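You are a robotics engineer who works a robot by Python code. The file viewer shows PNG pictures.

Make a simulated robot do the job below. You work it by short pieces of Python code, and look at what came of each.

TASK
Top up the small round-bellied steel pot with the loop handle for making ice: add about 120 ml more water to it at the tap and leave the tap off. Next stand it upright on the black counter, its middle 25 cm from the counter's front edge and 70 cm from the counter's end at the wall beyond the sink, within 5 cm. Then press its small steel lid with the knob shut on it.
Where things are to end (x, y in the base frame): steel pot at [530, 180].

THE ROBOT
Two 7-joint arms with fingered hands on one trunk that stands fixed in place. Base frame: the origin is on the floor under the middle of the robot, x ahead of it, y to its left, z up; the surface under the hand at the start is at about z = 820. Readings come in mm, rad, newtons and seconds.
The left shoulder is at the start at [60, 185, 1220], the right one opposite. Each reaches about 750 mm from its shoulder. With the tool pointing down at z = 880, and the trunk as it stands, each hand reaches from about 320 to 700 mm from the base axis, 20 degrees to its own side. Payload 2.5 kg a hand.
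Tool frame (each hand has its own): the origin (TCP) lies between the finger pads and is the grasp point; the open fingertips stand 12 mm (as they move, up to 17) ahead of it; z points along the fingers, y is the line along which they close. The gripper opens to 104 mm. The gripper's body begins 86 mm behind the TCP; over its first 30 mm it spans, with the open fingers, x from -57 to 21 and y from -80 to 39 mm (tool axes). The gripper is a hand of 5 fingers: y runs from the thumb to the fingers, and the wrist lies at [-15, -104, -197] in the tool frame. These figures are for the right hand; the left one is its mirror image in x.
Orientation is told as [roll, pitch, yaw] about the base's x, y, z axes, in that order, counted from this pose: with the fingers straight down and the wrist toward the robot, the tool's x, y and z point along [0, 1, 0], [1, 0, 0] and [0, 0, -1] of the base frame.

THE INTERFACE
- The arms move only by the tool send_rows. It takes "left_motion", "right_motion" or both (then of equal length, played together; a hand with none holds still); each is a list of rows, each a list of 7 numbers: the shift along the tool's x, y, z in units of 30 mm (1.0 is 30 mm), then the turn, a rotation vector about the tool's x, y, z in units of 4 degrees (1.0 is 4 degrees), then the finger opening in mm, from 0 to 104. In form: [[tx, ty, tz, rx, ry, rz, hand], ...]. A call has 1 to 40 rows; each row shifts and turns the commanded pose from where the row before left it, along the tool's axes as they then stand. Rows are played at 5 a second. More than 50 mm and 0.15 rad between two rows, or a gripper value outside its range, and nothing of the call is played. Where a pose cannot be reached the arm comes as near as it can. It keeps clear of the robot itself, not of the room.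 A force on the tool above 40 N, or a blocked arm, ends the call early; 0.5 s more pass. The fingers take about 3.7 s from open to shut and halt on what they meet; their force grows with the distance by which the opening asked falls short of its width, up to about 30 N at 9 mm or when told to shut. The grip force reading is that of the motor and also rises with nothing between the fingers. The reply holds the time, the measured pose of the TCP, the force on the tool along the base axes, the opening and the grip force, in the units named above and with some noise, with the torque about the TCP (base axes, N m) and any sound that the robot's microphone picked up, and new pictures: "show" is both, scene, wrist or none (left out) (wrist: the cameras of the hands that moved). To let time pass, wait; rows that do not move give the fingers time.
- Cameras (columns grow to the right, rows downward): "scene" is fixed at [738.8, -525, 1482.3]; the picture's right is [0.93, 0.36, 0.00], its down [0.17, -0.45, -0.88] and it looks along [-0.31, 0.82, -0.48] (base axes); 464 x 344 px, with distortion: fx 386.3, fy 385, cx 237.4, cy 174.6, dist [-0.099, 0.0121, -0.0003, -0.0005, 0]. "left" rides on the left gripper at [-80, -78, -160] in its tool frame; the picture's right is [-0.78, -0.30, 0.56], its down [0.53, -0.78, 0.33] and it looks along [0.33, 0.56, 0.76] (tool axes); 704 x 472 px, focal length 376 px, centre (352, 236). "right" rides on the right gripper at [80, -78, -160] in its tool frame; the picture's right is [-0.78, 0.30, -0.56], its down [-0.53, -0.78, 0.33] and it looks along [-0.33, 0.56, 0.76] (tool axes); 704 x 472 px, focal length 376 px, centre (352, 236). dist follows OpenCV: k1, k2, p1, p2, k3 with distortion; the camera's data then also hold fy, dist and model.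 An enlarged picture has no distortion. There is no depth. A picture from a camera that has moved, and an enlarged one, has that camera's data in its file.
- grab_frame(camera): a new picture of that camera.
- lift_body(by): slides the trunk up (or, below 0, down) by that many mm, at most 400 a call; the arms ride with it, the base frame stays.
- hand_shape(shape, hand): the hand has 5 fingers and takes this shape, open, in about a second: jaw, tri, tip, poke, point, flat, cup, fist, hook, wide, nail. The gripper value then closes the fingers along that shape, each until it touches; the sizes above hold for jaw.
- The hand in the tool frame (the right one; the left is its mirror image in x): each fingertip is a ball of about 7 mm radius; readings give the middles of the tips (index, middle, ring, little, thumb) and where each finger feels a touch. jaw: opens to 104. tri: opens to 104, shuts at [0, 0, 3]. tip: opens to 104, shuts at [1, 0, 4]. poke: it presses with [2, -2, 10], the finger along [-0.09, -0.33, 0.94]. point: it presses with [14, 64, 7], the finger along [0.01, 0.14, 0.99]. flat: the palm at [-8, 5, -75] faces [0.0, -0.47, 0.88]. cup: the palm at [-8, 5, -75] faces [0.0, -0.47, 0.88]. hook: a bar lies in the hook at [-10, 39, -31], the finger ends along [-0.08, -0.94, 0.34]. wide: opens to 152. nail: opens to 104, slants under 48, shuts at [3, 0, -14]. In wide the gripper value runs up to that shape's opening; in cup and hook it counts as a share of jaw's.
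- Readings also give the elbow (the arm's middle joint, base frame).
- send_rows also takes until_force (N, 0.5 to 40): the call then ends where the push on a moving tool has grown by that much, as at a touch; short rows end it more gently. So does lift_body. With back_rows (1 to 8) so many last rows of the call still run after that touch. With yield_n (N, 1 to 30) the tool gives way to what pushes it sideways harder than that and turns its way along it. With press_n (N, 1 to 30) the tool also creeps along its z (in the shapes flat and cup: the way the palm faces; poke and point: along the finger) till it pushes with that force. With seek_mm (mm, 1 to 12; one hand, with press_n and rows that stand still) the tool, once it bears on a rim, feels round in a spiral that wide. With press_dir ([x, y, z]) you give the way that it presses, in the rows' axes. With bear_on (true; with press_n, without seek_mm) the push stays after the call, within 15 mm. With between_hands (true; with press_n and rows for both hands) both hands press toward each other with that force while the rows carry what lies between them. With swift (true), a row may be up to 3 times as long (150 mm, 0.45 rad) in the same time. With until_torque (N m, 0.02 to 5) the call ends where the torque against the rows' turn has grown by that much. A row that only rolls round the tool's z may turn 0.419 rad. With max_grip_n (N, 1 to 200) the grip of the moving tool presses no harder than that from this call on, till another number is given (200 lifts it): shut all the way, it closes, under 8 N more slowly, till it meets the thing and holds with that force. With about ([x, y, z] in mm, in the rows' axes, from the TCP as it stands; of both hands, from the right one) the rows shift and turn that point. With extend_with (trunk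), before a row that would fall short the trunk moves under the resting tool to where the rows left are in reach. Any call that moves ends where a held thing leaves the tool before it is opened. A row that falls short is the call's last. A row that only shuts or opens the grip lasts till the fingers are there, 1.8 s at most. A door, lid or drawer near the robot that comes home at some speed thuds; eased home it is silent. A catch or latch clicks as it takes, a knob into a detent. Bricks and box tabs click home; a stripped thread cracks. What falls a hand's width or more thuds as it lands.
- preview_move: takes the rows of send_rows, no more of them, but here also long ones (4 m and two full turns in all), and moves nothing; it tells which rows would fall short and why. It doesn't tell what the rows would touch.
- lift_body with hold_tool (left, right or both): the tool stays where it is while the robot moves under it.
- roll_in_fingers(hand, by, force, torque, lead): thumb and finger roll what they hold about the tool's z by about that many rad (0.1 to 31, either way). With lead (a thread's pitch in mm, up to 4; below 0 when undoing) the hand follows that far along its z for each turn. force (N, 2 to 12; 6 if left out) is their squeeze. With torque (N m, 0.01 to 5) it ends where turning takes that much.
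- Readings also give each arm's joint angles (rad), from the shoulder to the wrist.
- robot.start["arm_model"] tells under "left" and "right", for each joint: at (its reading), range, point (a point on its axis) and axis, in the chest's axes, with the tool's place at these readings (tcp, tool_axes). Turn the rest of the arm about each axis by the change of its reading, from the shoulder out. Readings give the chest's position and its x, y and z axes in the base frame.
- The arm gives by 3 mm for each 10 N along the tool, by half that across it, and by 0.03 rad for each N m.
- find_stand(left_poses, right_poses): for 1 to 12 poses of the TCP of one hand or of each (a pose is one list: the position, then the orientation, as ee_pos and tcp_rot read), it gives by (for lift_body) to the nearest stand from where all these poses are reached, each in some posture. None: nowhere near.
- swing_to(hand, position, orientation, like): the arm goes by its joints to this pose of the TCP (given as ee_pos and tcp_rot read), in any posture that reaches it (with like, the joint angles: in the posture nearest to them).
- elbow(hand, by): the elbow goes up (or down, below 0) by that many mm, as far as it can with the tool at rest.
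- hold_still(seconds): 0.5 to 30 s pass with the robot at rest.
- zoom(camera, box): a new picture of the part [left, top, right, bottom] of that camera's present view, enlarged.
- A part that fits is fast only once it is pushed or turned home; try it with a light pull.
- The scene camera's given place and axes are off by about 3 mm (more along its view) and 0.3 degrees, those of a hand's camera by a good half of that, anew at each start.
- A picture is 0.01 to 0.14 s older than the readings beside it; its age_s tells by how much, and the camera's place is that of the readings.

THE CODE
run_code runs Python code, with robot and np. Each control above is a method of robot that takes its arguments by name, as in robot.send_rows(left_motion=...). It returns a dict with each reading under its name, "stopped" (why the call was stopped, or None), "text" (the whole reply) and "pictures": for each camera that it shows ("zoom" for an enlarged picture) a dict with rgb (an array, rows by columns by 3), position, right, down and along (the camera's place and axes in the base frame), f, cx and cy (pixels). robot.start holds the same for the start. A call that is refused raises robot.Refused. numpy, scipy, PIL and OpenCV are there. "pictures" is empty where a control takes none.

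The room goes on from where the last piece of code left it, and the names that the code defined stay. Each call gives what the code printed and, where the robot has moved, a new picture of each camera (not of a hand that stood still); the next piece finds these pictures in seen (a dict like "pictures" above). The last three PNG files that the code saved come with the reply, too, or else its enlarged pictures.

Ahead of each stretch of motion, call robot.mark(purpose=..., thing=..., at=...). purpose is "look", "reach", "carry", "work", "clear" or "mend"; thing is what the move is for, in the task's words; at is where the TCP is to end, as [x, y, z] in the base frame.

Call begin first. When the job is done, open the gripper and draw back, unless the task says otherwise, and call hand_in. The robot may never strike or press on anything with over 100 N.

Request:
begin()

```text
The code runs in /workdir/runs/start0.
time: 0.0
left_ee_pos: [367.4, 384.4, 1204.5]
left_tcp_rot: [-0.002, -0.001, 0.001]
left_ft_force: [0.2, -0.4, 0.0]
left_ft_torque: [-0.01, 0.05, 0.05]
left_width: 103.5
left_grasp_force: 0.0
left_shape: jaw
left_fingertips: [[-6.0, 58.3, 2.7], [10.6, 59.0, 4.0], [28.0, 60.3, -0.3], [42.9, 56.6, -19.4], [-0.2, -59.0, 2.7]]
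left_joint angles: [0.333, 1.59, 0.401, 1.873, 1.611, -1.648, 0.312]
left_elbow: [73.6, 455.1, 1237.7]
right_ee_pos: [379.8, 43.2, 1186.5]
right_tcp_rot: [0.0, 0.002, 0.0]
right_ft_force: [0.3, -0.6, -0.3]
right_ft_torque: [0.06, -0.01, -0.03]
right_width: 103.9
right_grasp_force: 0.1
right_shape: jaw
right_fingertips: [[5.6, 58.3, 3.7], [-11.2, 58.2, 3.8], [-28.5, 58.7, -0.1], [-42.5, 57.2, -19.0], [0.2, -59.3, 2.3]]
right_joint angles: [2.138, 0.237, -1.475, 1.883, -1.621, 1.667, -1.501]
right_elbow: [284.1, -229.0, 1367.7]
trunk travel left (down, up): [-775.0, 75.0]
chest position: [3.0, 1.9, 1218.7]
chest axes: [[1.0, 0.0, -0.0028], [0.0, 1.0, -0.0021], [0.0028, 0.0021, 1.0]]
at 0 s; pictures: scene, right, left
```

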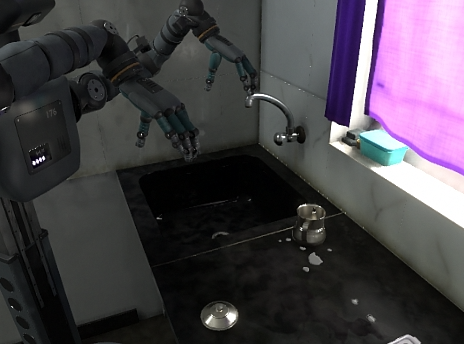

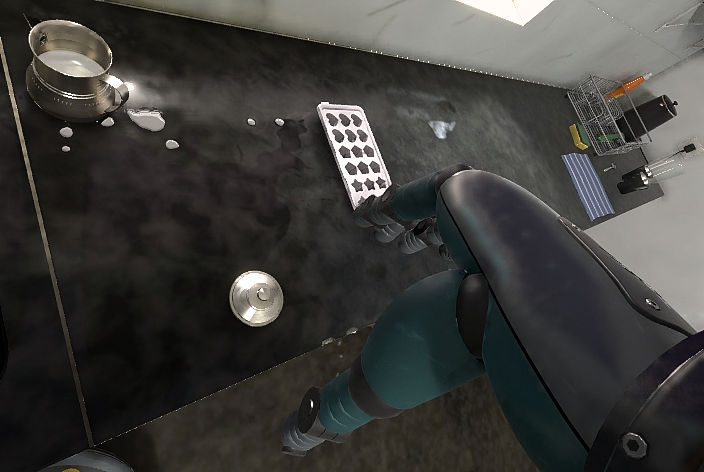

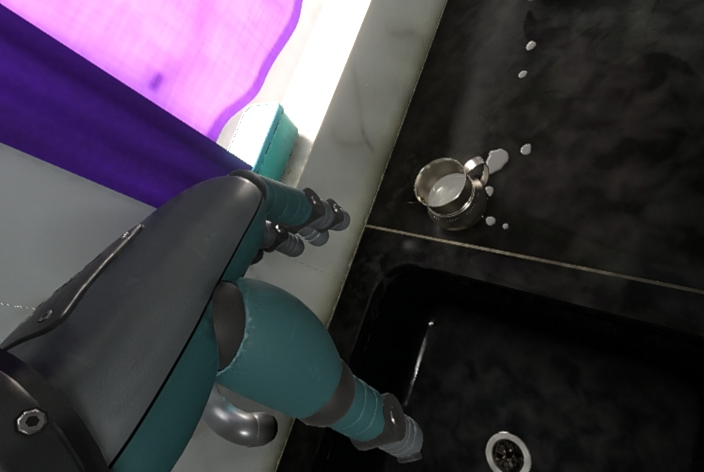

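```python
import json
print(robot.start.keys())
print(robot.start['arm_model'])
for k,p in robot.start['pictures'].items():
    print(k,{a:b for a,b in p.items() if a!='rgb'})
from PIL import Image
z1=robot.zoom(camera='scene',box=[235,75,325,155])
z2=robot.zoom(camera='scene',box=[275,190,355,260])
z3=robot.zoom(camera='scene',box=[185,290,255,342])
print({a:b for a,b in z1['pictures']['zoom'].items() if a!='rgb'})
```

```text
dict_keys(['stopped', 'text', 'time', 'left_ee_pos', 'left_tcp_rot', 'left_ft_force', 'left_ft_torque', 'left_width', 'left_grasp_force', 'left_shape', 'left_fingertips', 'left_joint angles', 'left_elbow', 'right_ee_pos', 'right_tcp_rot', 'right_ft_force', 'right_ft_torque', 'right_width', 'right_grasp_force', 'right_shape', 'right_fingertips', 'right_joint angles', 'right_elbow', 'trunk travel left (down, up)', 'chest position', 'chest axes', 'pictures', 'arm_model'])
{'left': {'at': [0.33301, 1.58965, 0.4009, 1.87309, 1.61146, -1.64689, 0.31172], 'range': [[-1.15192, 2.96706], [-0.40143, 2.56563], [-2.56563, 2.56563], [0.03491, 2.51327], [-2.86234, 2.86234], [-2.00713, 2.00713], [-3.00197, 3.00197]], 'point': [[56.5, 122.2, 0.4], [56.5, 182.4, 0.5], [56.0, 263.4, 2.1], [69.7, 452.2, 19.3], [131.8, 446.3, 75.5], [254.7, 393.2, 185.7], [288.1, 393.4, 142.0]], 'axis': [[0.0, -1.0, -0.0021], [0.9441, -0.0007, 0.3296], [0.0062, -0.9998, -0.0199], [0.6718, 0.0189, -0.7405], [-0.709, 0.306, -0.6354], [-0.2417, -0.9518, -0.1887], [-0.6067, -0.0036, 0.7949]], 'slides': [False, False, False, False, False, False, False], 'tcp': [360.4, 379.0, -10.9], 'tool_axes': [[-0.0022, 1.0, 0.0028], [1.0, 0.0022, 0.0062], [0.0061, 0.0028, -1.0]]}, 'right': {'at': [2.13873, 0.23649, -1.47568, 1.88304, -1.62141, 1.66627, -1.50029], 'range': [[-1.15192, 2.96706], [-0.40143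, 2.56563], [-2.56563, 2.56563], [0.03491, 2.51327], [-2.86234, 2.86234], [-2.00713, 2.00713], [-3.00197, 3.00197]], 'point': [[56.5, -127.4, -0.1], [56.5, -187.6, -0.3], [122.8, -206.6, 42.2], [280.3, -231.8, 145.6], [287.5, -149.3, 159.8], [267.9, 22.9, 166.2], [301.2, 23.0, 122.4]], 'axis': [[0.0, -1.0, -0.0021], [0.5402, 0.0018, -0.8415], [0.8181, -0.2354, 0.5247], [-0.5565, -0.0941, 0.8255], [-0.1134, 0.9929, 0.0368], [-0.7939, -0.0683, -0.6042], [0.6055, 0.0025, -0.7959]], 'slides': [False, False, False, False, False, False, False], 'tcp': [373.2, 38.5, -30.5], 'tool_axes': [[0.0002, 1.0, 0.0033], [1.0, -0.0002, 0.0046], [0.0046, 0.0033, -1.0]]}}
scene {'position': array([ 738.8, -525. , 1482.3]), 'right': array([0.9338, 0.3577, 0.    ]), 'down': array([ 0.1708, -0.4457, -0.8787]), 'along': array([-0.3143,  0.8206, -0.4773]), 'f': 386.3, 'cx': 237.4, 'cy': 174.6, 'fy': 385.0, 'dist': array([-0.099 ,  0.0121, -0.0003, -0.0005,  0.    ]), 'model': 'radial', 'age_s': 0.096}
right {'position': array([ 302.7,  123.3, 1346.8]), 'right': array([ 0.2969, -0.7748,  0.5582]), 'down': array([-0.7766, -0.5361, -0.331 ]), 'along': array([ 0.5557, -0.3352, -0.7609]), 'f': 375.8, 'cx': 352.0, 'cy': 236.0, 'age_s': 0.034}
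left {'position': array([ 289.7,  302.6, 1364.3]), 'right': array([-0.2944, -0.778 , -0.5549]), 'down': array([-0.7787,  0.5318, -0.3326]), 'along': array([ 0.554 ,  0.3342, -0.7625]), 'f': 375.8, 'cx': 352.0, 'cy': 236.0, 'age_s': 0.044}
{'position': array([ 738.8, -525. , 1482.3]), 'right': array([0.9338, 0.3577, 0.    ]), 'down': array([ 0.1708, -0.4457, -0.8787]), 'along': array([-0.3143,  0.8206, -0.4773]), 'f': 1650.5, 'cx': 47.5, 'cy': 432.0, 'age_s': 0.096}
at 0 s; pictures: 002_zoom.png, 003_zoom.png, 004_zoom.png
```

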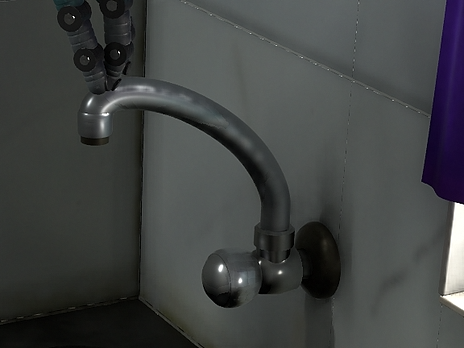

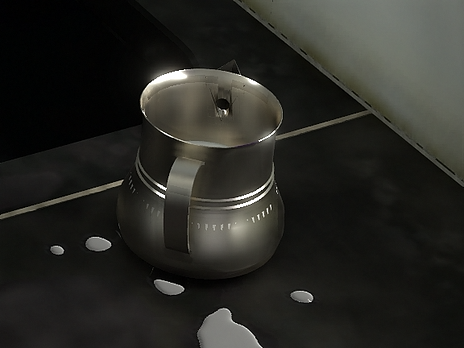

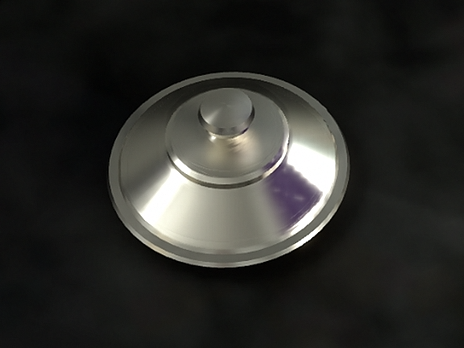

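```python
Z={}
Z['s_tap']=z1['pictures']['zoom'];Z['s_pot']=z2['pictures']['zoom'];Z['s_lid']=z3['pictures']['zoom']
Z['r_pot']=robot.zoom(camera='right',box=[0,5,180,135])['pictures']['zoom']
Z['l_pot']=robot.zoom(camera='left',box=[385,140,525,240])['pictures']['zoom']
Z['r_lid']=robot.zoom(camera='right',box=[200,260,320,340])['pictures']['zoom']
for k,p in Z.items(): print(k,p['rgb'].shape,p['f'],p['cx'],p['cy'])
```

```text
s_tap (348, 464, 3) 1650.5 47.5 432.0
s_pot (348, 464, 3) 1878.5 -150.0 -75.2
s_lid (348, 464, 3) 2457.2 344.8 -743.8
r_pot (472, 704, 3) 1364.3 1278.0 838.7
l_pot (472, 704, 3) 1773.6 -134.2 453.1
r_lid (472, 704, 3) 2204.5 891.7 -139.5
at 0 s; pictures: 005_zoom.png, 006_zoom.png, 007_zoom.png
```

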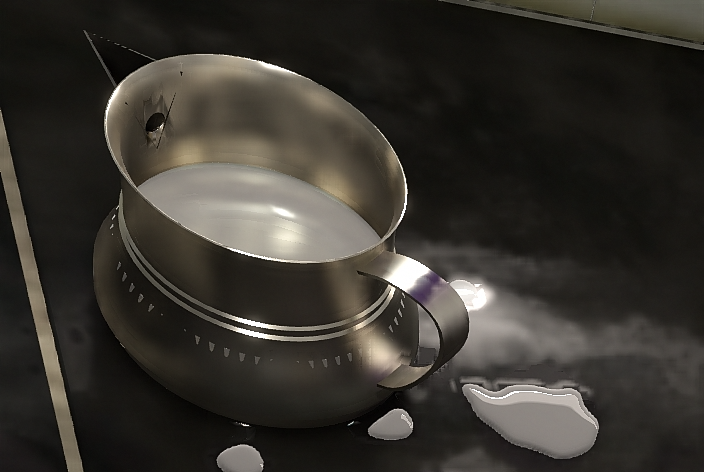

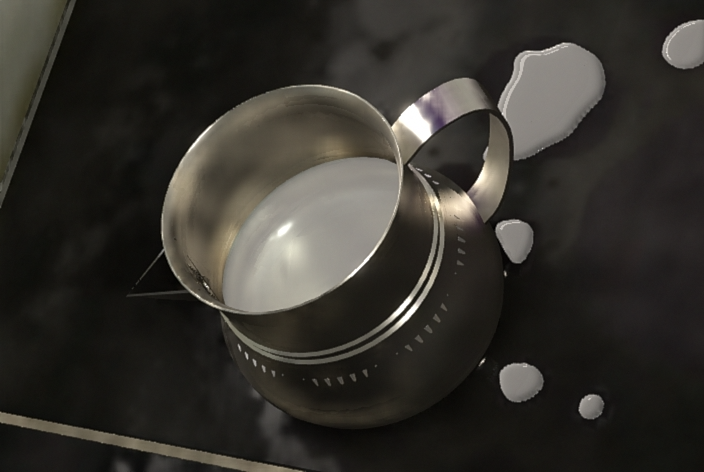

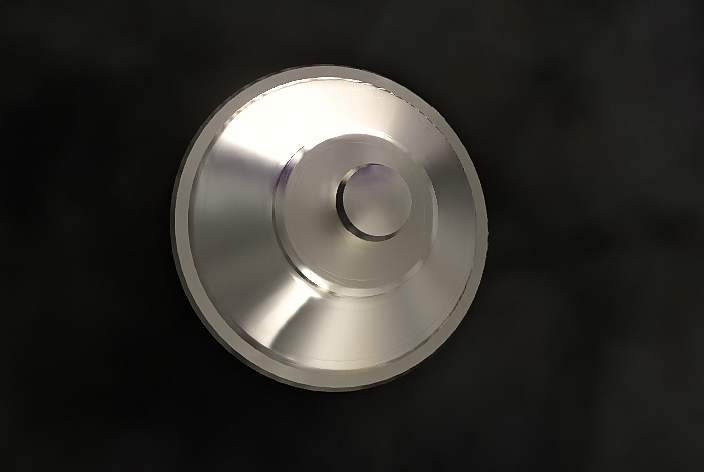

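```python
import cv2
from scipy.optimize import least_squares
from scipy.spatial.transform import Rotation as Rot
def ray(p,u,v):
    if 'dist' in p:
        K=np.array([[p['f'],0,p['cx']],[0,p.get('fy',p['f']),p['cy']],[0,0,1]])
        x,y=cv2.undistortPoints(np.array([[[u,v]]],float),K,np.array(p['dist'])).ravel()
    else:
        x=(u-p['cx'])/p['f'];y=(v-p['cy'])/p['f']
    d=p['right']*x+p['down']*y+p['along']
    return np.array(p['position'],float),d/np.linalg.norm(d)
def proj(p,X):
    X=np.atleast_2d(X)-p['position']
    x=X@p['right'];y=X@p['down'];z=X@p['along']
    x=x/z;y=y/z
    if 'dist' in p:
        k1,k2,p1,p2,k3=p['dist'];r2=x*x+y*y;s=1+k1*r2+k2*r2*r2
        x,y=x*s+2*p1*x*y+p2*(r2+2*x*x),y*s+p1*(r2+2*y*y)+2*p2*x*y
    return np.stack([x*p['f']+p['cx'],y*p.get('fy',p['f'])+p['cy']],1)
def onz(p,u,v,z):
    o,d=ray(p,u,v);return o+d*(z-o[2])/d[2]
def onax(p,u,v,i,z):
    o,d=ray(p,u,v);return o+d*(z-o[i])/d[i]
def tri(*obs):
    A=np.zeros((3,3));b=np.zeros(3);L=[]
    for p,u,v in obs:
        o,d=ray(p,u,v);M=np.eye(3)-np.outer(d,d);A+=M;b+=M@o;L.append((M,o))
    X=np.linalg.solve(A,b)
    return X.round(1),[round(float(np.linalg.norm(M@(X-o))),1) for M,o in L]
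np.set_printoptions(precision=3,suppress=True)
S0=robot.start['pictures']
print('spout tip',tri((Z['r_pot'],84,31),(Z['l_pot'],127,296),(Z['s_pot'],235,59)))
rim={'r_pot':[(105,120),(128,75),(200,54),(280,69),(350,110),(398,160),(407,200),(382,243),(320,262),(250,258),(180,229),(125,175)],
'l_pot':[(162,225),(180,160),(240,105),(310,85),(370,104),(399,150),(398,200),(370,255),(310,301),(250,313),(200,298),(170,263)],
's_pot':[(140,104),(160,76),(200,69),(250,79),(281,110),(270,136),(230,148),(185,143),(150,122)]}
def fitcirc(obs,x0):
    def res(x):
        r=[]
        for p,pts in obs:
            for u,v in pts:
                P=onz(p,u,v,x[2]);r.append(np.hypot(*(P[:2]-x[:2]))-x[3])
        return r
    s=least_squares(res,x0);return s.x,np.std(s.fun)
print('rim',fitcirc([(Z[k],v) for k,v in rim.items()],[620,270,910,40]))
print('rim hands',fitcirc([(Z[k],v) for k,v in rim.items() if k!='s_pot'],[620,270,910,40]))
print('drop',tri((Z['r_pot'],391,425),(Z['l_pot'],515,240),(Z['s_pot'],169,287)))
print('drop2',tri((Z['r_pot'],240,460),(Z['l_pot'],521,382),(Z['s_pot'],98,244)))
print('lid knob top',tri((Z['r_lid'],377,199),(Z['s_lid'],226,107)))
lid={'r_lid':[(176,230),(200,135),(260,82),(330,66),(400,82),(465,150),(488,235),(465,320),(400,377),(330,388),(260,367),(200,310)],
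's_lid':[(108,165),(135,108),(230,72),(310,97),(350,165),(320,228),(230,263),(150,240)]}
print('lid',fitcirc([(Z[k],v) for k,v in lid.items()],[400,0,830,40]))
for z in [820]:
    for uv in [(92,445),(372,325),(0,40)]: print(uv,onz(S0['right'],*uv,z))
    for uv in [(116,170),(259,144),(153,265),(345,212),(180,343),(139,180),(250,155),(303,200)]: print(uv,onz(S0['scene'],*uv,z))
    for uv in [(367,226),(447,0),(275,470),(400,264),(380,282),(703,322)]: print(uv,onz(S0['left'],*uv,z))
print('drain',tri((S0['left'],508,455),(S0['scene'],221,238)))
Z['l_tap']=robot.zoom(camera='left',box=[180,372,330,472])['pictures']['zoom']
Z['s_sink']=robot.zoom(camera='scene',box=[110,70,370,270])['pictures']['zoom']
Z['s_knob']=robot.zoom(camera='scene',box=[266,118,314,154])['pictures']['zoom']
```

```text
spout tip (array([619.8, 400.9, 902.4]), [1.4, 1.3, 0.2])
rim (array([617.28 , 345.051, 904.   ,  38.645]), np.float64(0.8968596128260632))
rim hands (array([615.344, 344.387, 906.857,  38.461]), np.float64(0.9044730875833641))
drop (array([611.7, 294.6, 815.6]), [1.3, 1.9, 0.6])
drop2 (array([566. , 318.1, 815.4]), [1.8, 2.1, 0.4])
lid knob top (array([496.1,  -1.1, 851.1]), [0.3, 0.3])
lid (array([496.011,  -1.485, 825.081,  40.114]), np.float64(0.6291967269060227))
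(92, 445) [270.401  84.795 820.   ]
(372, 325) [ 554.901 -204.264  820.   ]
(0, 40) [626.353 441.024 820.   ]
(116, 170) [-130.485  486.041  820.   ]
(259, 144) [290.728 899.229 820.   ]
(153, 265) [275.379  89.153 820.   ]
(345, 212) [697.611 506.374 820.   ]
(180, 343) [449.856 -93.428 820.   ]
(139, 180) [ -6.655 452.286 820.   ]
(250, 155) [290.897 784.087 820.   ]
(303, 200) [560.892 528.837 820.   ]
(367, 226) [684.68  505.359 820.   ]
(447, 0) [1049.468  148.512  820.   ]
(275, 470) [372.02  827.086 820.   ]
(400, 264) [580.434 476.675 820.   ]
(380, 282) [571.175 522.579 820.   ]
(703, 322) [330.145 193.989 820.   ]
drain (array([276.7, 509.7, 601.5]), [1.3, 1.3])
at 0 s; pictures: 008_zoom.png, 009_zoom.png, 010_zoom.png
```

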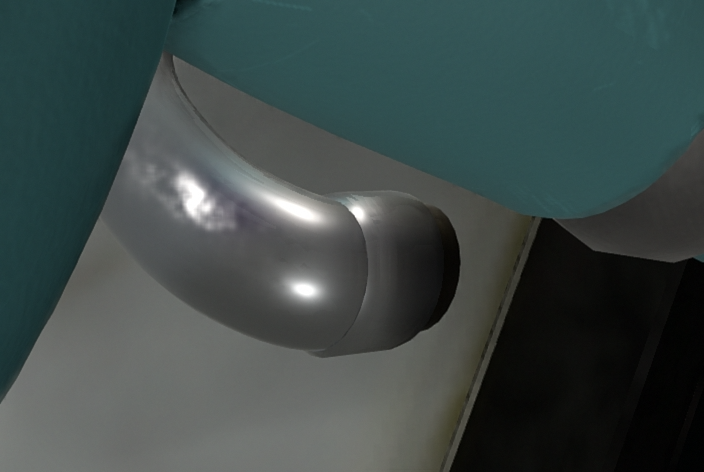

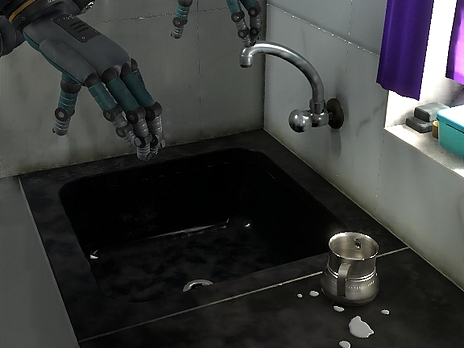

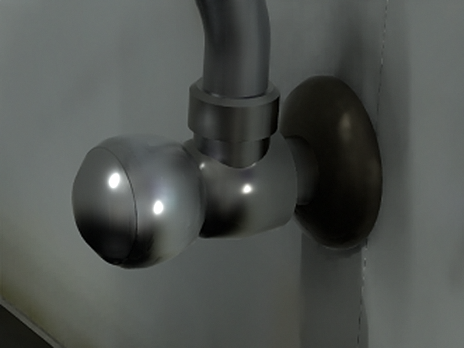

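```python
print('outlet',tri((Z['s_tap'],95,141),(Z['l_tap'],432,270)))
A=np.array([1,-1,0])/2**.5;N=np.array([1,1,0])/2**.5;U=np.array([0,0,1.])
def can(P): P=np.array(P,float);return np.array([P@A,P@N,P[2]])
def W(a,n,z): return a*A+n*N+z*U
for z in [816,820]:
    print(z)
    for uv in [(92,445),(372,325),(0,40),(60,1),(560,87)]: print(uv,can(onz(S0['right'],*uv,z)))
    for uv in [(19,176),(263,129),(79,341),(408,249),(58,192),(70,181),(240,148),(262,152),(330,218),(100,320)]: print(uv,can(onz(Z['s_sink'],*uv,z)))
    for uv in [(367,226),(447,0),(275,470),(400,264),(380,282),(703,322)]: print(uv,can(onz(S0['left'],*uv,z)))
def onplane(p,u,v,nrm,c):
    o,d=ray(p,u,v);return o+d*(c-o@nrm)/(d@nrm)
print('outlet',can(tri((Z['s_tap'],95,141),(Z['l_tap'],432,270))[0]))
for nw in [845,850,855]:
    print('flange',can(onplane(Z['s_knob'],336,161,N,nw)))
```

```text
outlet (array([ 361. ,  555.1, 1098.8]), [0.8, 0.8])
816
(92, 445) [131.277 250.781 816.   ]
(372, 325) [539.923 247.533 816.   ]
(0, 40) [131.08  758.193 816.   ]
(60, 1) [206.118 838.097 816.   ]
(560, 87) [1975.302  858.84   816.   ]
(19, 176) [-434.756  251.055  816.   ]
(263, 129) [-443.315  845.443  816.   ]
(79, 341) [131.839 252.507 816.   ]
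(408, 249) [134.504 844.052 816.   ]
(58, 192) [-329.554  313.893  816.   ]
(70, 181) [-367.17   346.834  816.   ]
(240, 148) [-367.179  746.569  816.   ]
(262, 152) [-326.909  784.092  816.   ]
(330, 218) [-12.826 772.862 816.   ]
(100, 320) [ 98.589 292.451 816.   ]
(367, 226) [127.798 844.591 816.   ]
(447, 0) [641.821 850.247 816.   ]
(275, 470) [-324.078  851.049  816.   ]
(400, 264) [ 73.975 749.904 816.   ]
(380, 282) [ 34.682 776.007 816.   ]
(703, 322) [ 97.051 370.265 816.   ]
820
(92, 445) [131.244 251.162 820.   ]
(372, 325) [536.81  247.938 820.   ]
(0, 40) [131.048 754.75  820.   ]
(60, 1) [205.521 834.051 820.   ]
(560, 87) [1961.373  854.638  820.   ]
(19, 176) [-426.781  250.455  820.   ]
(263, 129) [-435.289  841.275  820.   ]
(79, 341) [136.412 251.899 820.   ]
(408, 249) [139.061 839.893 820.   ]
(58, 192) [-322.211  312.916  820.   ]
(70, 181) [-359.601  345.659  820.   ]
(240, 148) [-359.61   742.995  820.   ]
(262, 152) [-319.581  780.293  820.   ]
(330, 218) [ -7.385 769.129 820.   ]
(100, 320) [103.362 291.603 820.   ]
(367, 226) [126.799 841.484 820.   ]
(447, 0) [637.073 847.1   820.   ]
(275, 470) [-321.78   847.896  820.   ]
(400, 264) [ 73.368 747.489 820.   ]
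(380, 282) [ 34.363 773.401 820.   ]
(703, 322) [ 96.277 370.619 820.   ]
outlet [-137.249  647.781 1098.8  ]
flange [-130.16   845.     976.479]
flange [-137.538  850.     972.833]
flange [-144.916  855.     969.188]
at 0 s; pictures: none, as the robot has not moved
```

```python
for nm,uv in dict(ballc=(142,200),top=(140,133),bot=(140,268),face=(101,205),left=(72,200),back=(205,190),body=(240,185),riser=(234,110),capt=(98,147),capb=(122,265)).items():
    print(nm,can(onplane(Z['s_knob'],*uv,A,-137.4)))
for nm,uv in dict(top=(150,79),c=(150,94),c2=(220,125),c3=(265,170),c4=(276,215)).items():
    print(nm,can(onplane(Z['s_tap'],*uv,A,-137.4)))
def up(p,box,s,name,pts=None):
    im=Image.fromarray(p['rgb']).crop(box);im=im.resize((im.width*s,im.height*s),Image.BICUBIC)
    a=np.array(im).astype(float)/255;a=(a**0.6*255).astype(np.uint8).copy()
    if pts is not None:
        for P,c in pts:
            for u,v in proj(p,P): cv2.circle(a,(int(round((u+.5-box[0])*s)),int(round((v+.5-box[1])*s))),1,c,-1)
    Image.fromarray(a).save(name)
def circ(c,r,n=60,ax=None):
    t=np.linspace(0,2*np.pi,n,endpoint=False)
    if ax is None: e1,e2=np.array([1.,0,0]),np.array([0,1.,0])
    else:
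        e1=np.cross(ax,[0.3,0.1,1]);e1/=np.linalg.norm(e1);e2=np.cross(ax,e1)
    return np.array(c)+r*(np.outer(np.cos(t),e1)+np.outer(np.sin(t),e2))
wat={'r_pot':[(140,187),(170,170),(215,163),(270,170),(320,188),(360,214),(380,236)],'l_pot':[(224,285),(232,245),(260,205),(300,175),(350,158),(390,160)]}
print('water',fitcirc([(Z[k],v) for k,v in wat.items()],[616,345,870,36]))
for k in rim: 
    def res(x): return [np.hypot(*(onz(Z[k],u,v,905)[:2]-x[:2]))-x[2] for u,v in rim[k]]
    s=least_squares(res,[616,345,38]);print(k,s.x,np.std(s.fun))
c=np.array([616.5,344.8])
pts=[(circ([*c,905],38.5),(255,0,0)),(circ([*c,868],36),(0,255,0)),(circ([*c,842],47),(0,255,255)),(circ([*c,816],35),(255,255,0))]
up(Z['r_pot'],(0,0,704,472),2,'a.png',pts);up(Z['l_pot'],(0,0,704,472),2,'b.png',pts);up(Z['s_pot'],(80,30,330,310),4,'c.png',pts)
```

```text
ballc [-137.4    770.235  971.629]
top [-137.4    767.861  997.273]
bot [-137.4    771.039  945.363]
face [-137.4    753.758  972.607]
left [-137.4    742.036  976.543]
back [-137.4    795.81   971.004]
body [-137.4    810.197  970.437]
riser [-137.4    805.506  999.7  ]
capt [-137.4    751.348  994.805]
capb [-137.4    763.593  947.887]
top [-137.4    691.669 1139.538]
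c [-137.4    692.039 1128.468]
c2 [-137.4    751.422 1097.522]
c3 [-137.4    792.996 1056.51 ]
c4 [-137.4    805.669 1018.027]
water (array([614.639, 343.834, 861.084,  37.343]), np.float64(1.511728193508849))
r_pot [617.759 345.326  38.631] 0.5761390612850062
l_pot [615.461 344.587  38.538] 0.1869012167202948
s_pot [617.259 343.097  38.421] 0.3262130373457467
at 0 s; pictures: a.png, b.png, c.png
```

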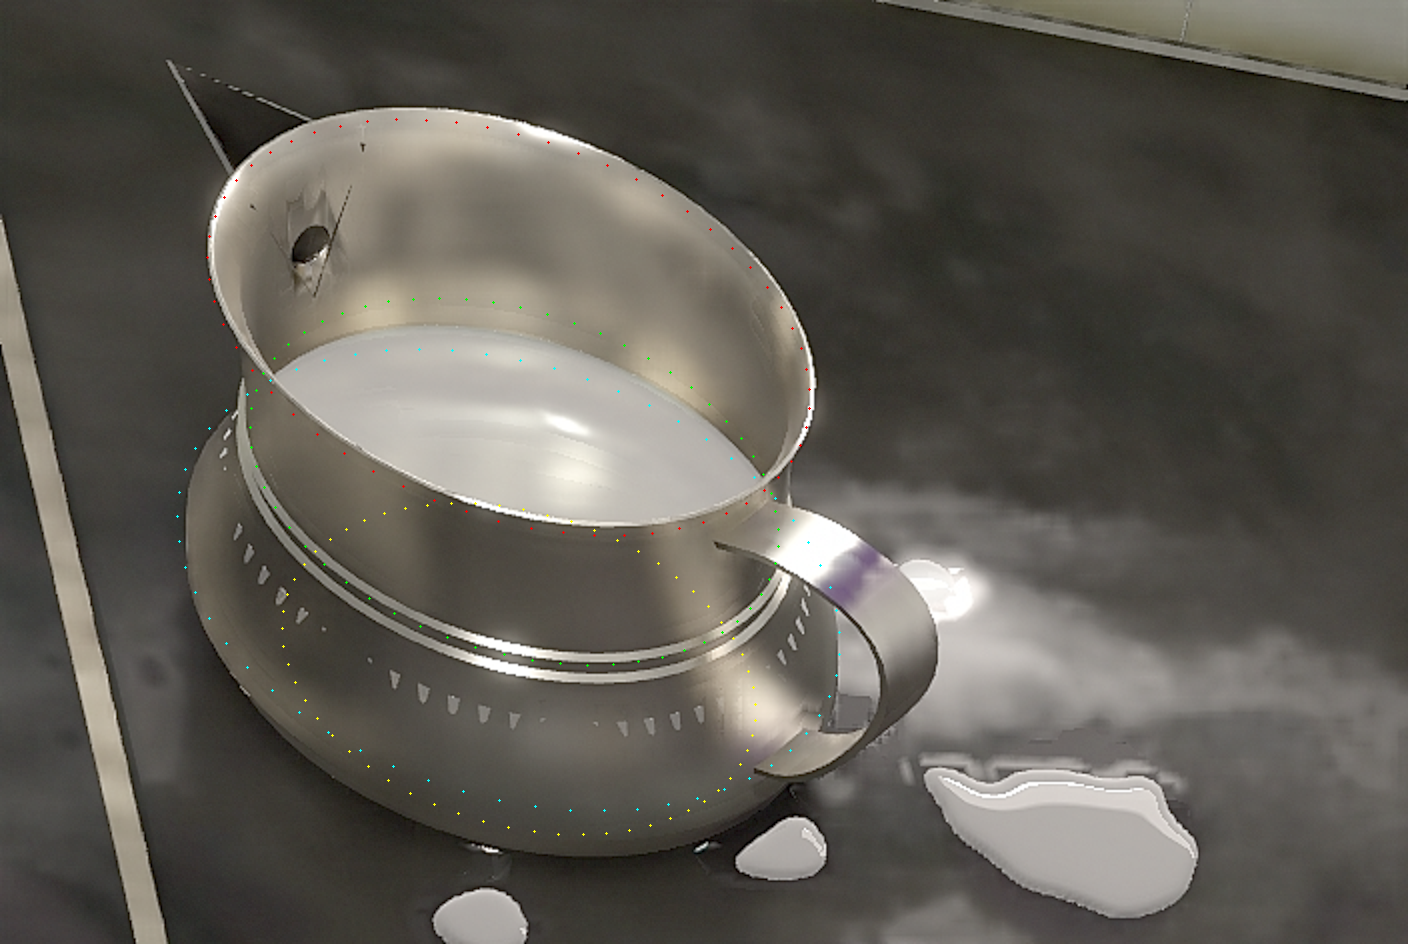

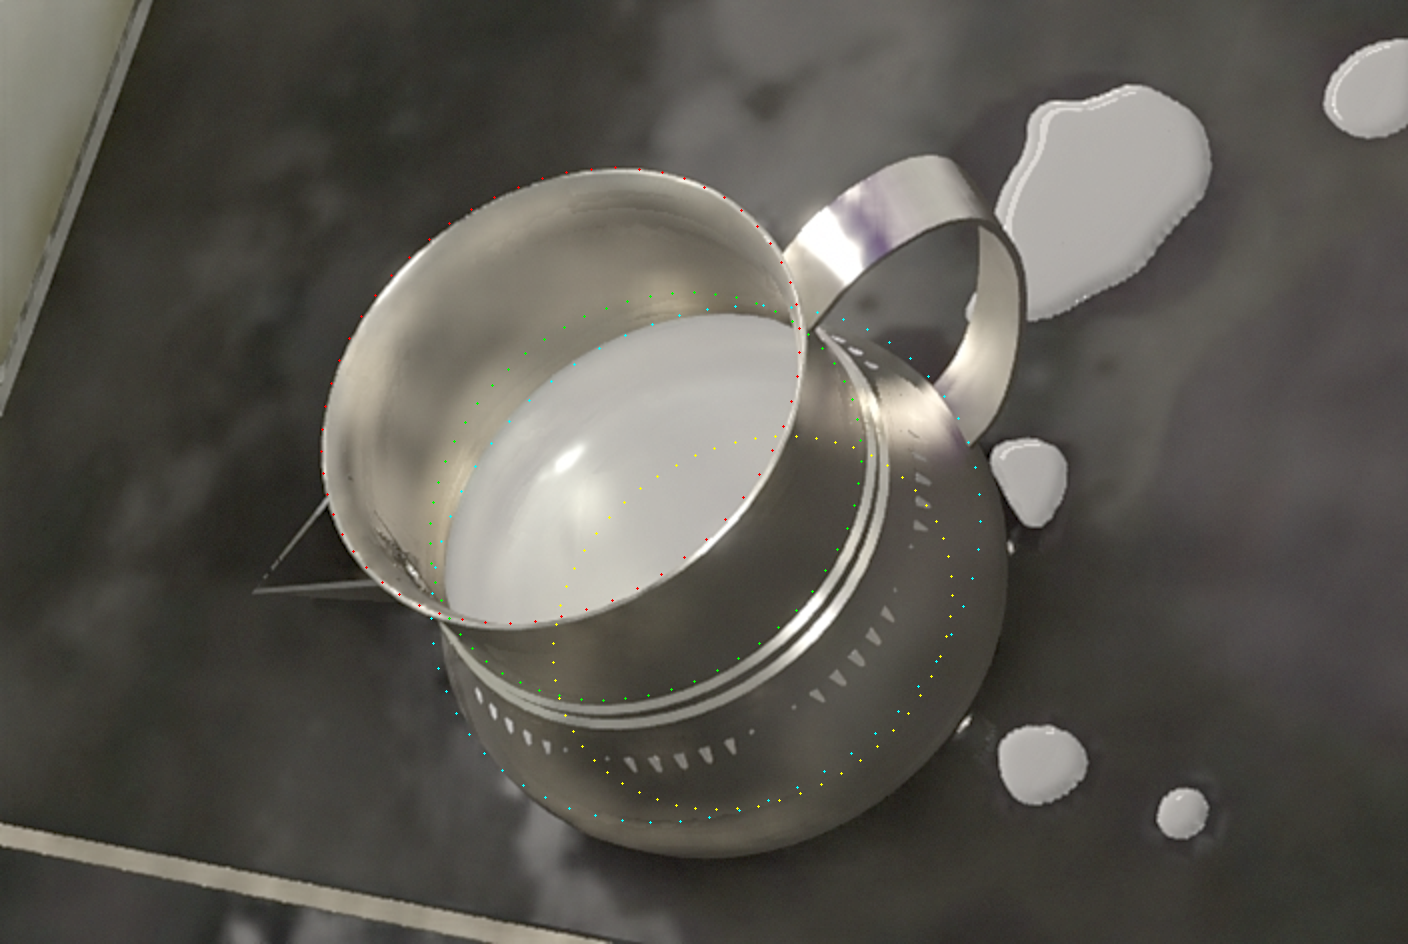

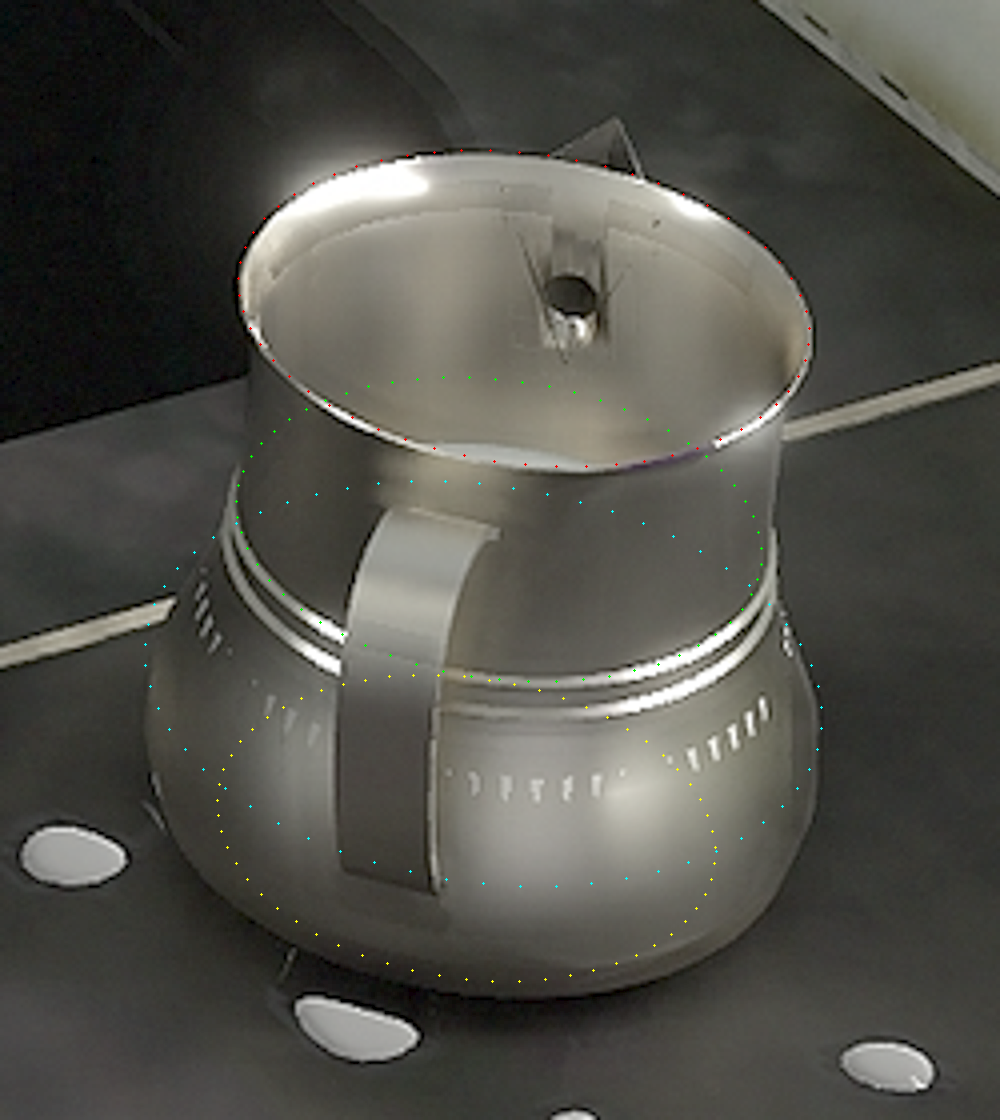

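```python
R0=np.array([[0,1,0],[1,0,0],[0,0,-1.]]).T
def Rrpy(r): return Rot.from_euler('xyz',r).as_matrix()@R0
def rpy(R): return Rot.from_matrix(R@R0.T).as_euler('xyz')
AM=robot.start['arm_model'];CH=np.array(robot.start['chest position']);CA=np.array(robot.start['chest axes']).T
def fk(h,q,dz=0):
    m=AM[h];R=np.eye(3);t=np.zeros(3);P=[]
    for i in range(7):
        p=np.array(m['point'][i]);ax=np.array(m['axis'][i]);P.append(R@p+t)
        Ri=Rot.from_rotvec(ax/np.linalg.norm(ax)*(q[i]-m['at'][i])).as_matrix()
        t=t+R@(p-Ri@p);R=R@Ri
    o=CH+[0,0,dz]
    return CA@(R@np.array(m['tcp'])+t)+o,CA@R@np.array(m['tool_axes']).T,np.array(P)@CA.T+o
print(fk('left',robot.start['left_joint angles']))
Z['s_hands']=robot.zoom(camera='scene',box=[90,0,290,170])['pictures']['zoom']
Z['l_sink']=robot.zoom(camera='left',box=[350,240,704,472])['pictures']['zoom']
Z['l_drain']=robot.zoom(camera='left',box=[460,408,556,472])['pictures']['zoom']
Z['s_drain']=robot.zoom(camera='scene',box=[195,185,275,245])['pictures']['zoom']
pts=[]
for h in ['left','right']:
    p,R,P=fk(h,robot.start[h+'_joint angles']);pts+=[(circ(X,3),(255,0,0)) for X in list(P)+[p,S0[h]['position']]]
up(Z['s_hands'],(0,0,464,348),3,'a.png',pts);up(Z['l_sink'],(0,0,704,472),1,'b.png',[(circ([361,555,600],47),(255,0,0))]);up(Z['s_drain'],(0,0,464,348),2,'c.png',[(circ([361,555,600],47),(255,0,0)),(circ([361,555,689],38),(0,255,0))])
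```

```text
(array([ 363.183,  381.093, 1205.99 ]), array([[-0.003,  1.   ,  0.002],
       [ 1.   ,  0.003,  0.001],
       [ 0.001,  0.003, -1.   ]]), array([[  59.501,  124.101, 1218.685],
       [  59.501,  184.301, 1218.659],
       [  58.997,  265.304, 1220.117],
       [  72.722,  454.136, 1236.946],
       [ 134.975,  448.35 , 1292.988],
       [ 258.183,  395.474, 1402.953],
       [ 291.425,  395.642, 1359.132]]))
at 0 s; pictures: a.png, b.png, c.png
```

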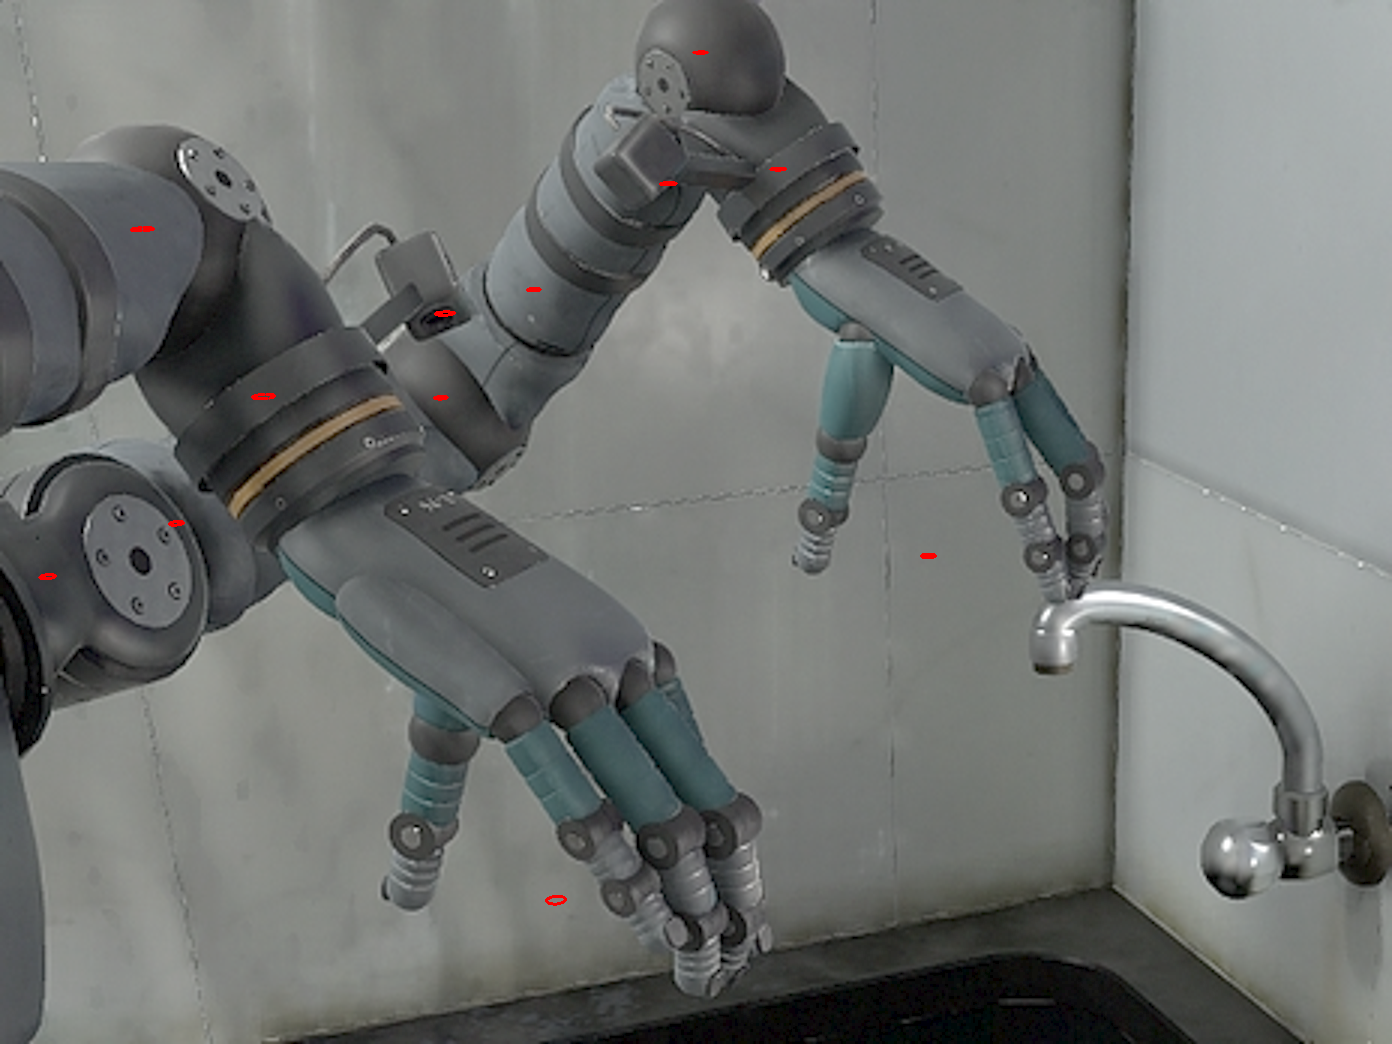

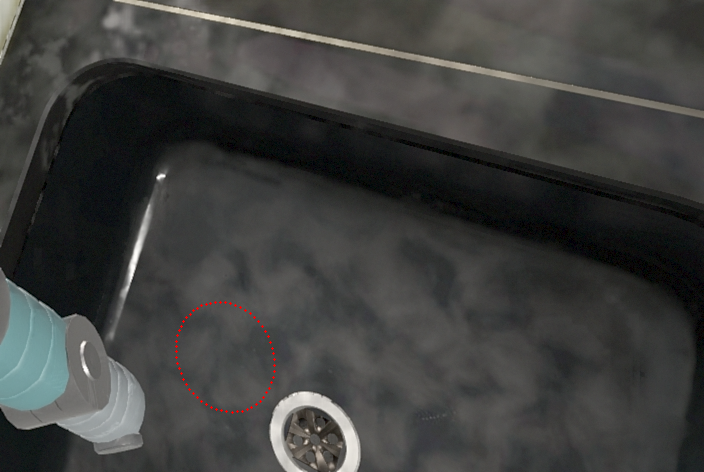

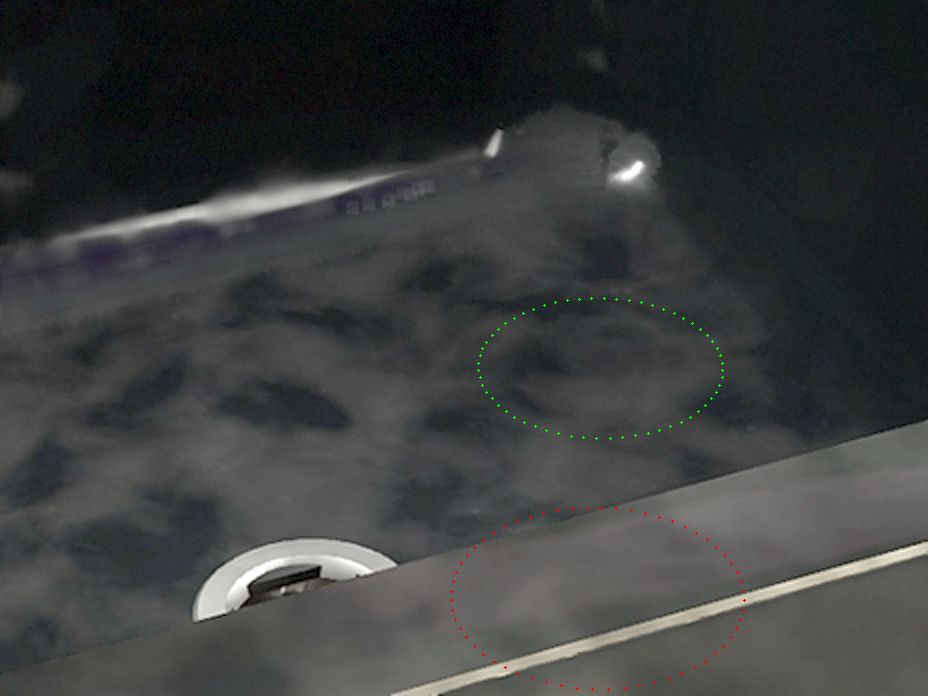

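```python
print('drain',fitcirc([(Z['s_drain'],[(u/2,v/2) for u,v in [(192,615),(203,583),(240,552),(300,538),(360,545),(397,565)]]),(Z['l_sink'],[(269,428),(279,400),(303,391),(335,403),(356,432),(360,458),(279,464)])],[280,500,600,40]))
# rough sphere model of the left hand in tool frame
def hand_sph(w):
    S=[]
    def seg(a,b,r,n=4):
        for t in np.linspace(0,1,n): S.append([*(np.array(a)*(1-t)+np.array(b)*t),r])
    y=w/2+7;k=(104-w)/2
    for xt,xk,zt,yk,zk in [(-6,-12,3,28,-72),(11,9,4,30,-70),(28,29,0,28,-72),(43,47,-17,20,-80)]:
        mid=[(xt+xk)/2+(0 if xt>0 else -3),yk+30-k*.5,zk+36]
        seg([xt,y,zt],mid,9);seg(mid,[xk,yk,zk],11)
    seg([0,-y,3],[0,-57+k*.6,-25],9);seg([0,-57+k*.6,-25],[0,-45,-90],13,5)
    for x in (-5,18,41): seg([x,22,-80],[x*.7+5,-45,-112],17,5)
    seg([15,-52,-128],[15,-104,-197],44,4)
    S.append([-85,-87,-173,28]);S.append([-45,-78,-160,15])
    return np.array(S)
KN=W(-137.4,769,971.5)
sp=[(648,1099),(648,1115),(660,1128),(692,1128),(725,1115),(751,1097),(775,1078),(793,1056),(803,1035),(806,1018)]
SP=[]
for (n0,z0),(n1,z1_) in zip(sp[:-1],sp[1:]):
    for t in (0,.33,.66): SP.append([*W(-137.4,n0+(n1-n0)*t,z0+(z1_-z0)*t),13])
SP+= [[*W(-137.4,806,1000),19],[*W(-137.4,810,971),20],[*W(-137.4,830,971),20]]
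SP=np.array(SP)
def clear(p,R,w,knob=False):
    S=hand_sph(w);C=S[:,:3]@R.T+p;r=S[:,3]
    O=SP if not knob else np.vstack([SP,[*KN,26]])
    dsp=(np.linalg.norm(C[:,None]-O[None,:,:3],axis=2)-r[:,None]-O[None,:,3]).min()
    dw=(848-C@N-r).min()
    ds=(np.hypot(C[:,0]-361,C[:,1]-555)-r).min()
    return np.array([dsp,dw,ds])
def rv(ax,deg): return Rot.from_rotvec(np.array(ax,float)*np.radians(deg)).as_matrix()
Rf=np.array([-A,U,N]).T  # z=n,y=up
Rd45=Rrpy([0,0,np.pi/4])
out=[]
for roll in range(-180,180,15):
  for ty in range(-60,61,10):
    for tx in range(-50,51,10):
        R=rv(-N,roll)@Rf@rv([0,1,0],ty)@rv([1,0,0],tx)
        cs=np.array([clear(KN,rv(-N,t)@R,50) for t in (-25,0,20,40,60)]).min(0)
        if cs[2]>12 and cs[0]>-3: out.append((np.degrees(Rot.from_matrix(R@Rd45.T).magnitude()),roll,ty,tx,*cs,*can(KN+R@[15,-104,-197])))
out=np.array(sorted(out));print(len(out));print(out[:50].round(0))
```

```text
drain (array([277.154, 510.552, 603.643,  36.375]), np.float64(1.3374273544891015))
386
[[  87.   15.   50.   10.   -1.   60.   13.   28.  621.  945.]
 [  90.    0.   60.   20.   -3.   58.   27.   46.  646.  941.]
 [  91.  -45.  -30.    0.   -2.   56.   20. -290.  606.  977.]
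 [  91.   15.   60.   10.   -0.   61.   25.   50.  650.  951.]
 [  92.   30.   50.    0.    3.   63.   15.   37.  631.  952.]
 [  92.    0.   50.   10.   -1.   60.   19.   15.  621.  903.]
 [  94.   30.   60.    0.    3.   63.   24.   56.  658.  963.]
 [  94.  -60.  -30.    0.   -2.   56.   17. -283.  606. 1016.]
 [  95.   15.   50.    0.    3.   63.   18.   26.  631.  908.]
 [  96.  -15.   60.   20.   -3.   58.   31.   32.  646.  895.]
 [  97.  -60.  -20.    0.    2.   60.   13. -268.  589.  990.]
 [  97.    0.   60.   10.    0.   61.   28.   39.  650.  903.]
 [  97.   45.   50.  -10.    7.   65.   17.   48.  644.  963.]
 [  97.   45.   60.  -10.    5.   55.   24.   62.  668.  977.]
 [  98.  -45.  -40.  -10.   -2.   56.   19. -322.  644.  963.]
 [  98.   45.   40.  -10.    8.   63.   12.   31.  625.  947.]
 [  98.  -60.  -40.  -10.   -2.   56.   35. -318.  644. 1011.]
 [  98.   15.   60.    0.    3.   63.   27.   47.  658.  913.]
 [  98.  -15.   50.   10.   -0.   60.   14.   -7.  621.  866.]
 [  99.   30.   40.  -10.    8.   63.   14.   19.  625.  904.]
 [  99.   30.   50.  -10.    6.   65.   19.   39.  644.  916.]
 [ 100.    0.   50.    0.    3.   63.   20.    4.  631.  868.]
 [ 101.  -75.  -40.  -10.   -2.   56.   27. -302.  644. 1056.]
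 [ 101.  -60.  -30.  -10.    3.   61.   27. -306.  624.  991.]
 [ 101.   30.   60.  -10.    5.   55.   28.   56.  668.  926.]
 [ 103.  -60.  -50.  -20.   -3.   54.   28. -342.  684.  997.]
 [ 103.   60.   50.  -20.    9.   61.   19.   58.  661.  980.]
 [ 103.  -75.  -50.  -20.   -2.   54.   47. -329.  684. 1049.]
 [ 103.   15.   50.  -10.    6.   65.   20.   19.  644.  872.]
 [ 104.  -15.   60.   10.   -0.   61.   32.   15.  650.  860.]
 [ 104.   45.   60.  -20.    8.   44.   28.   66.  681.  941.]
 [ 104.  -60.  -20.  -10.    7.   62.   13. -293.  609.  968.]
 [ 104.  -75.  -30.  -10.    3.   61.   22. -296.  624. 1034.]
 [ 104.   45.   50.  -20.   10.   61.   20.   54.  661.  929.]
 [ 104.    0.   60.    0.    3.   63.   29.   26.  658.  868.]
 [ 105.  -30.   60.   20.   -3.   58.   27.    6.  646.  853.]
 [ 105.  -60.  -40.  -20.    2.   59.   13. -334.  664.  982.]
 [ 105.   60.   40.  -20.   13.   59.   15.   48.  645.  962.]
 [ 106.   45.   40.  -20.   12.   59.   15.   39.  645.  915.]
 [ 106.   15.   60.  -10.    5.   55.   28.   38.  668.  877.]
 [ 107.  -75.  -40.  -20.    3.   59.   38. -325.  664. 1033.]
 [ 107.   30.   40.  -20.   12.   59.   15.   18.  645.  871.]
 [ 107.   45.   30.  -20.   12.   58.   13.   23.  632.  898.]
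 [ 107.   30.   50.  -20.   10.   61.   20.   36.  661.  881.]
 [ 107.   60.   60.  -30.   11.   31.   29.   74.  697.  960.]
 [ 108.   30.   60.  -20.    9.   44.   28.   51.  681.  890.]
 [ 108.   60.   30.  -20.   12.   58.   12.   36.  632.  942.]
 [ 109.  -75.  -20.  -10.    7.   62.   21. -289.  609. 1008.]
 [ 109.  -75.  -50.  -30.   -0.   57.   41. -346.  704. 1020.]
 [ 109.  -90.  -40.  -20.    3.   59.   29. -303.  664. 1079.]]
at 0 s; pictures: none, as the robot has not moved
```

```python
from scipy.interpolate import PchipInterpolator, CubicSpline
from scipy.spatial.transform import RotationSpline, Slerp
last=dict(robot.start)
def pose(h,r=None):
    r=r or last
    return np.array(r[h+'_ee_pos'],float),Rrpy(r[h+'_tcp_rot'])
CMD={h:[*pose(h),104.] for h in ['left','right']}
def torows(p,R,path):
    rows=[]
    for q,Q,w in path:
        rows.append([*(R.T@(q-p)/30),*(np.degrees(Rot.from_matrix(R.T@Q).as_rotvec())/4),float(w)]);p,R=q,Q
    return [[float(x) for x in r] for r in rows]
def smooth(start,wps,v=35,om=0.11,blend=60,ramp=3,nmin=1):
    K=[start]+list(wps)
    P=np.array([k[0] for k in K],float);Rs=Rot.from_matrix([k[1] for k in K]);Wd=np.array([k[2] for k in K],float)
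    L=np.maximum(np.linalg.norm(np.diff(P,axis=0),axis=1),(Rs[:-1].inv()*Rs[1:]).magnitude()*v/om);L=np.maximum(L,1e-3)
    s=np.r_[0,np.cumsum(L)];sl=Slerp(s,Rs)
    def lin(t):
        t=np.clip(t,0,s[-1]);return np.stack([np.interp(t,s,P[:,i]) for i in range(3)],-1),sl(t),np.interp(t,s,Wd)
    n=max(nmin,1)
    while True:
        i=np.arange(n)+.5;pr=np.sin(np.pi/2*np.minimum(1,np.minimum(i,n-i)/ramp))
        if pr.sum()*v>=s[-1]: break
        n+=1
    T=np.cumsum(pr)/pr.sum()*s[-1];out=[]
    for t in T:
        b=max(0,min(blend,t,s[-1]-t));p,r,w=lin(t+np.linspace(-b,b,15))
        out.append((p.mean(0),r.mean().as_matrix(),float(w.mean())))
    return out
def brief(r,h):
    print('t',r['time'],'stop',r['stopped'],'pos',r[h+'_ee_pos'],'rot',r[h+'_tcp_rot'],'F',r[h+'_ft_force'],'T',r[h+'_ft_torque'],'w',r[h+'_width'],'g',r[h+'_grasp_force'])
    for k in r:
        if k not in robot.start: print('  ',k,r[k])
def play(h,path,**kw):
    global last
    for i in range(0,len(path),40):
        part=path[i:i+40]
        r=robot.send_rows(**{h+'_motion':torows(CMD[h][0],CMD[h][1],part)},**kw);last=r
        if r['stopped']:
            CMD[h]=[*pose(h),part[-1][2]];break
        CMD[h]=list(part[-1])
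    brief(r,h);return r
POT=np.array([616.5,344.5])
Rp=Rrpy([0,0,np.radians(6)]);Rs_=Rrpy([0,0,np.radians(48)])
F1=rv(-N,20)@Rf@rv([0,1,0],52);F2=rv(-N,-52)@Rf@rv([0,1,0],-30)@rv([1,0,0],-5)
base=[(np.array([*POT,980]),Rp,104),(np.array([*POT,882]),Rp,104),(np.array([*POT,915]),Rp,104),(W(0,650,915),Rrpy([0,0,.55]),104),(np.array([361,555,760.]),Rs_,104),(np.array([361,555,668.]),Rs_,104),(np.array([361,555,760.]),Rs_,104)]
for F in (F1,F2):
    path=base+[(KN-70*F[:,2],F,104),(KN,F,104),(KN,rv(-N,30)@F,104),(KN,rv(-N,60)@F,104)]
    print(robot.preview_move(left_motion=torows(*CMD['left'][:2],path))['text'])
    print(robot.find_stand(left_poses=[[*map(float,p),*map(float,rpy(R))] for p,R,w in path])['text'])
    print([clear(KN,rv(-N,t)@F,50).round() for t in (-45,-25,0,25,50,75,90)])
print('hole',tri((Z['r_pot'],155,123),(Z['s_pot'],223,103)))
```

```text
left hand would fall short: row 1, 2, 3, 4, 5, 6, 7, 8, 9, 10, 11 (row 1: joint 1, 2 at its end (1 is at the shoulder); short by 4.0 mm and 0.0 rad; another posture of the arm reaches the last pose; with extend_with the robot looks for a place from which the rows are in reach)
left fingertips at the last pose, as now bent (base frame): [[409.0, 685.0, 984.0], [398.0, 678.0, 974.0], [385.0, 668.0, 967.0], [371.0, 649.0, 972.0], [486.0, 600.0, 961.0]]
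by: None
[array([ 6., 63., 24.]), array([ 3., 63., 39.]), array([ 4., 63., 31.]), array([10., 63., 24.]), array([17., 63., 21.]), array([ 5., 63.,  9.]), array([-25.,  63., -12.])]
left hand would fall short: row 1, 2, 3, 4, 5, 6, 7, 8, 9, 10, 11 (row 1: joint 1, 2 at its end (1 is at the shoulder); short by 4.0 mm and 0.0 rad; the last pose is in reach with the trunk moved by -250.0 mm; with extend_with the robot looks for a place from which the rows are in reach)
left fingertips at the last pose, as now bent (base frame): [[438.0, 639.0, 1031.0], [435.0, 656.0, 1030.0], [427.0, 671.0, 1029.0], [405.0, 680.0, 1021.0], [457.0, 636.0, 915.0]]
by: None
[array([16., 58., 14.]), array([ 8., 58., 28.]), array([ 1., 58., 32.]), array([ 1., 58., 38.]), array([ 4., 58., 36.]), array([ 9., 58.,  3.]), array([ 14.,  58., -27.])]
hole (array([619. , 380.2, 885.3]), [0.5, 0.5])
at 0 s; pictures: scene
```

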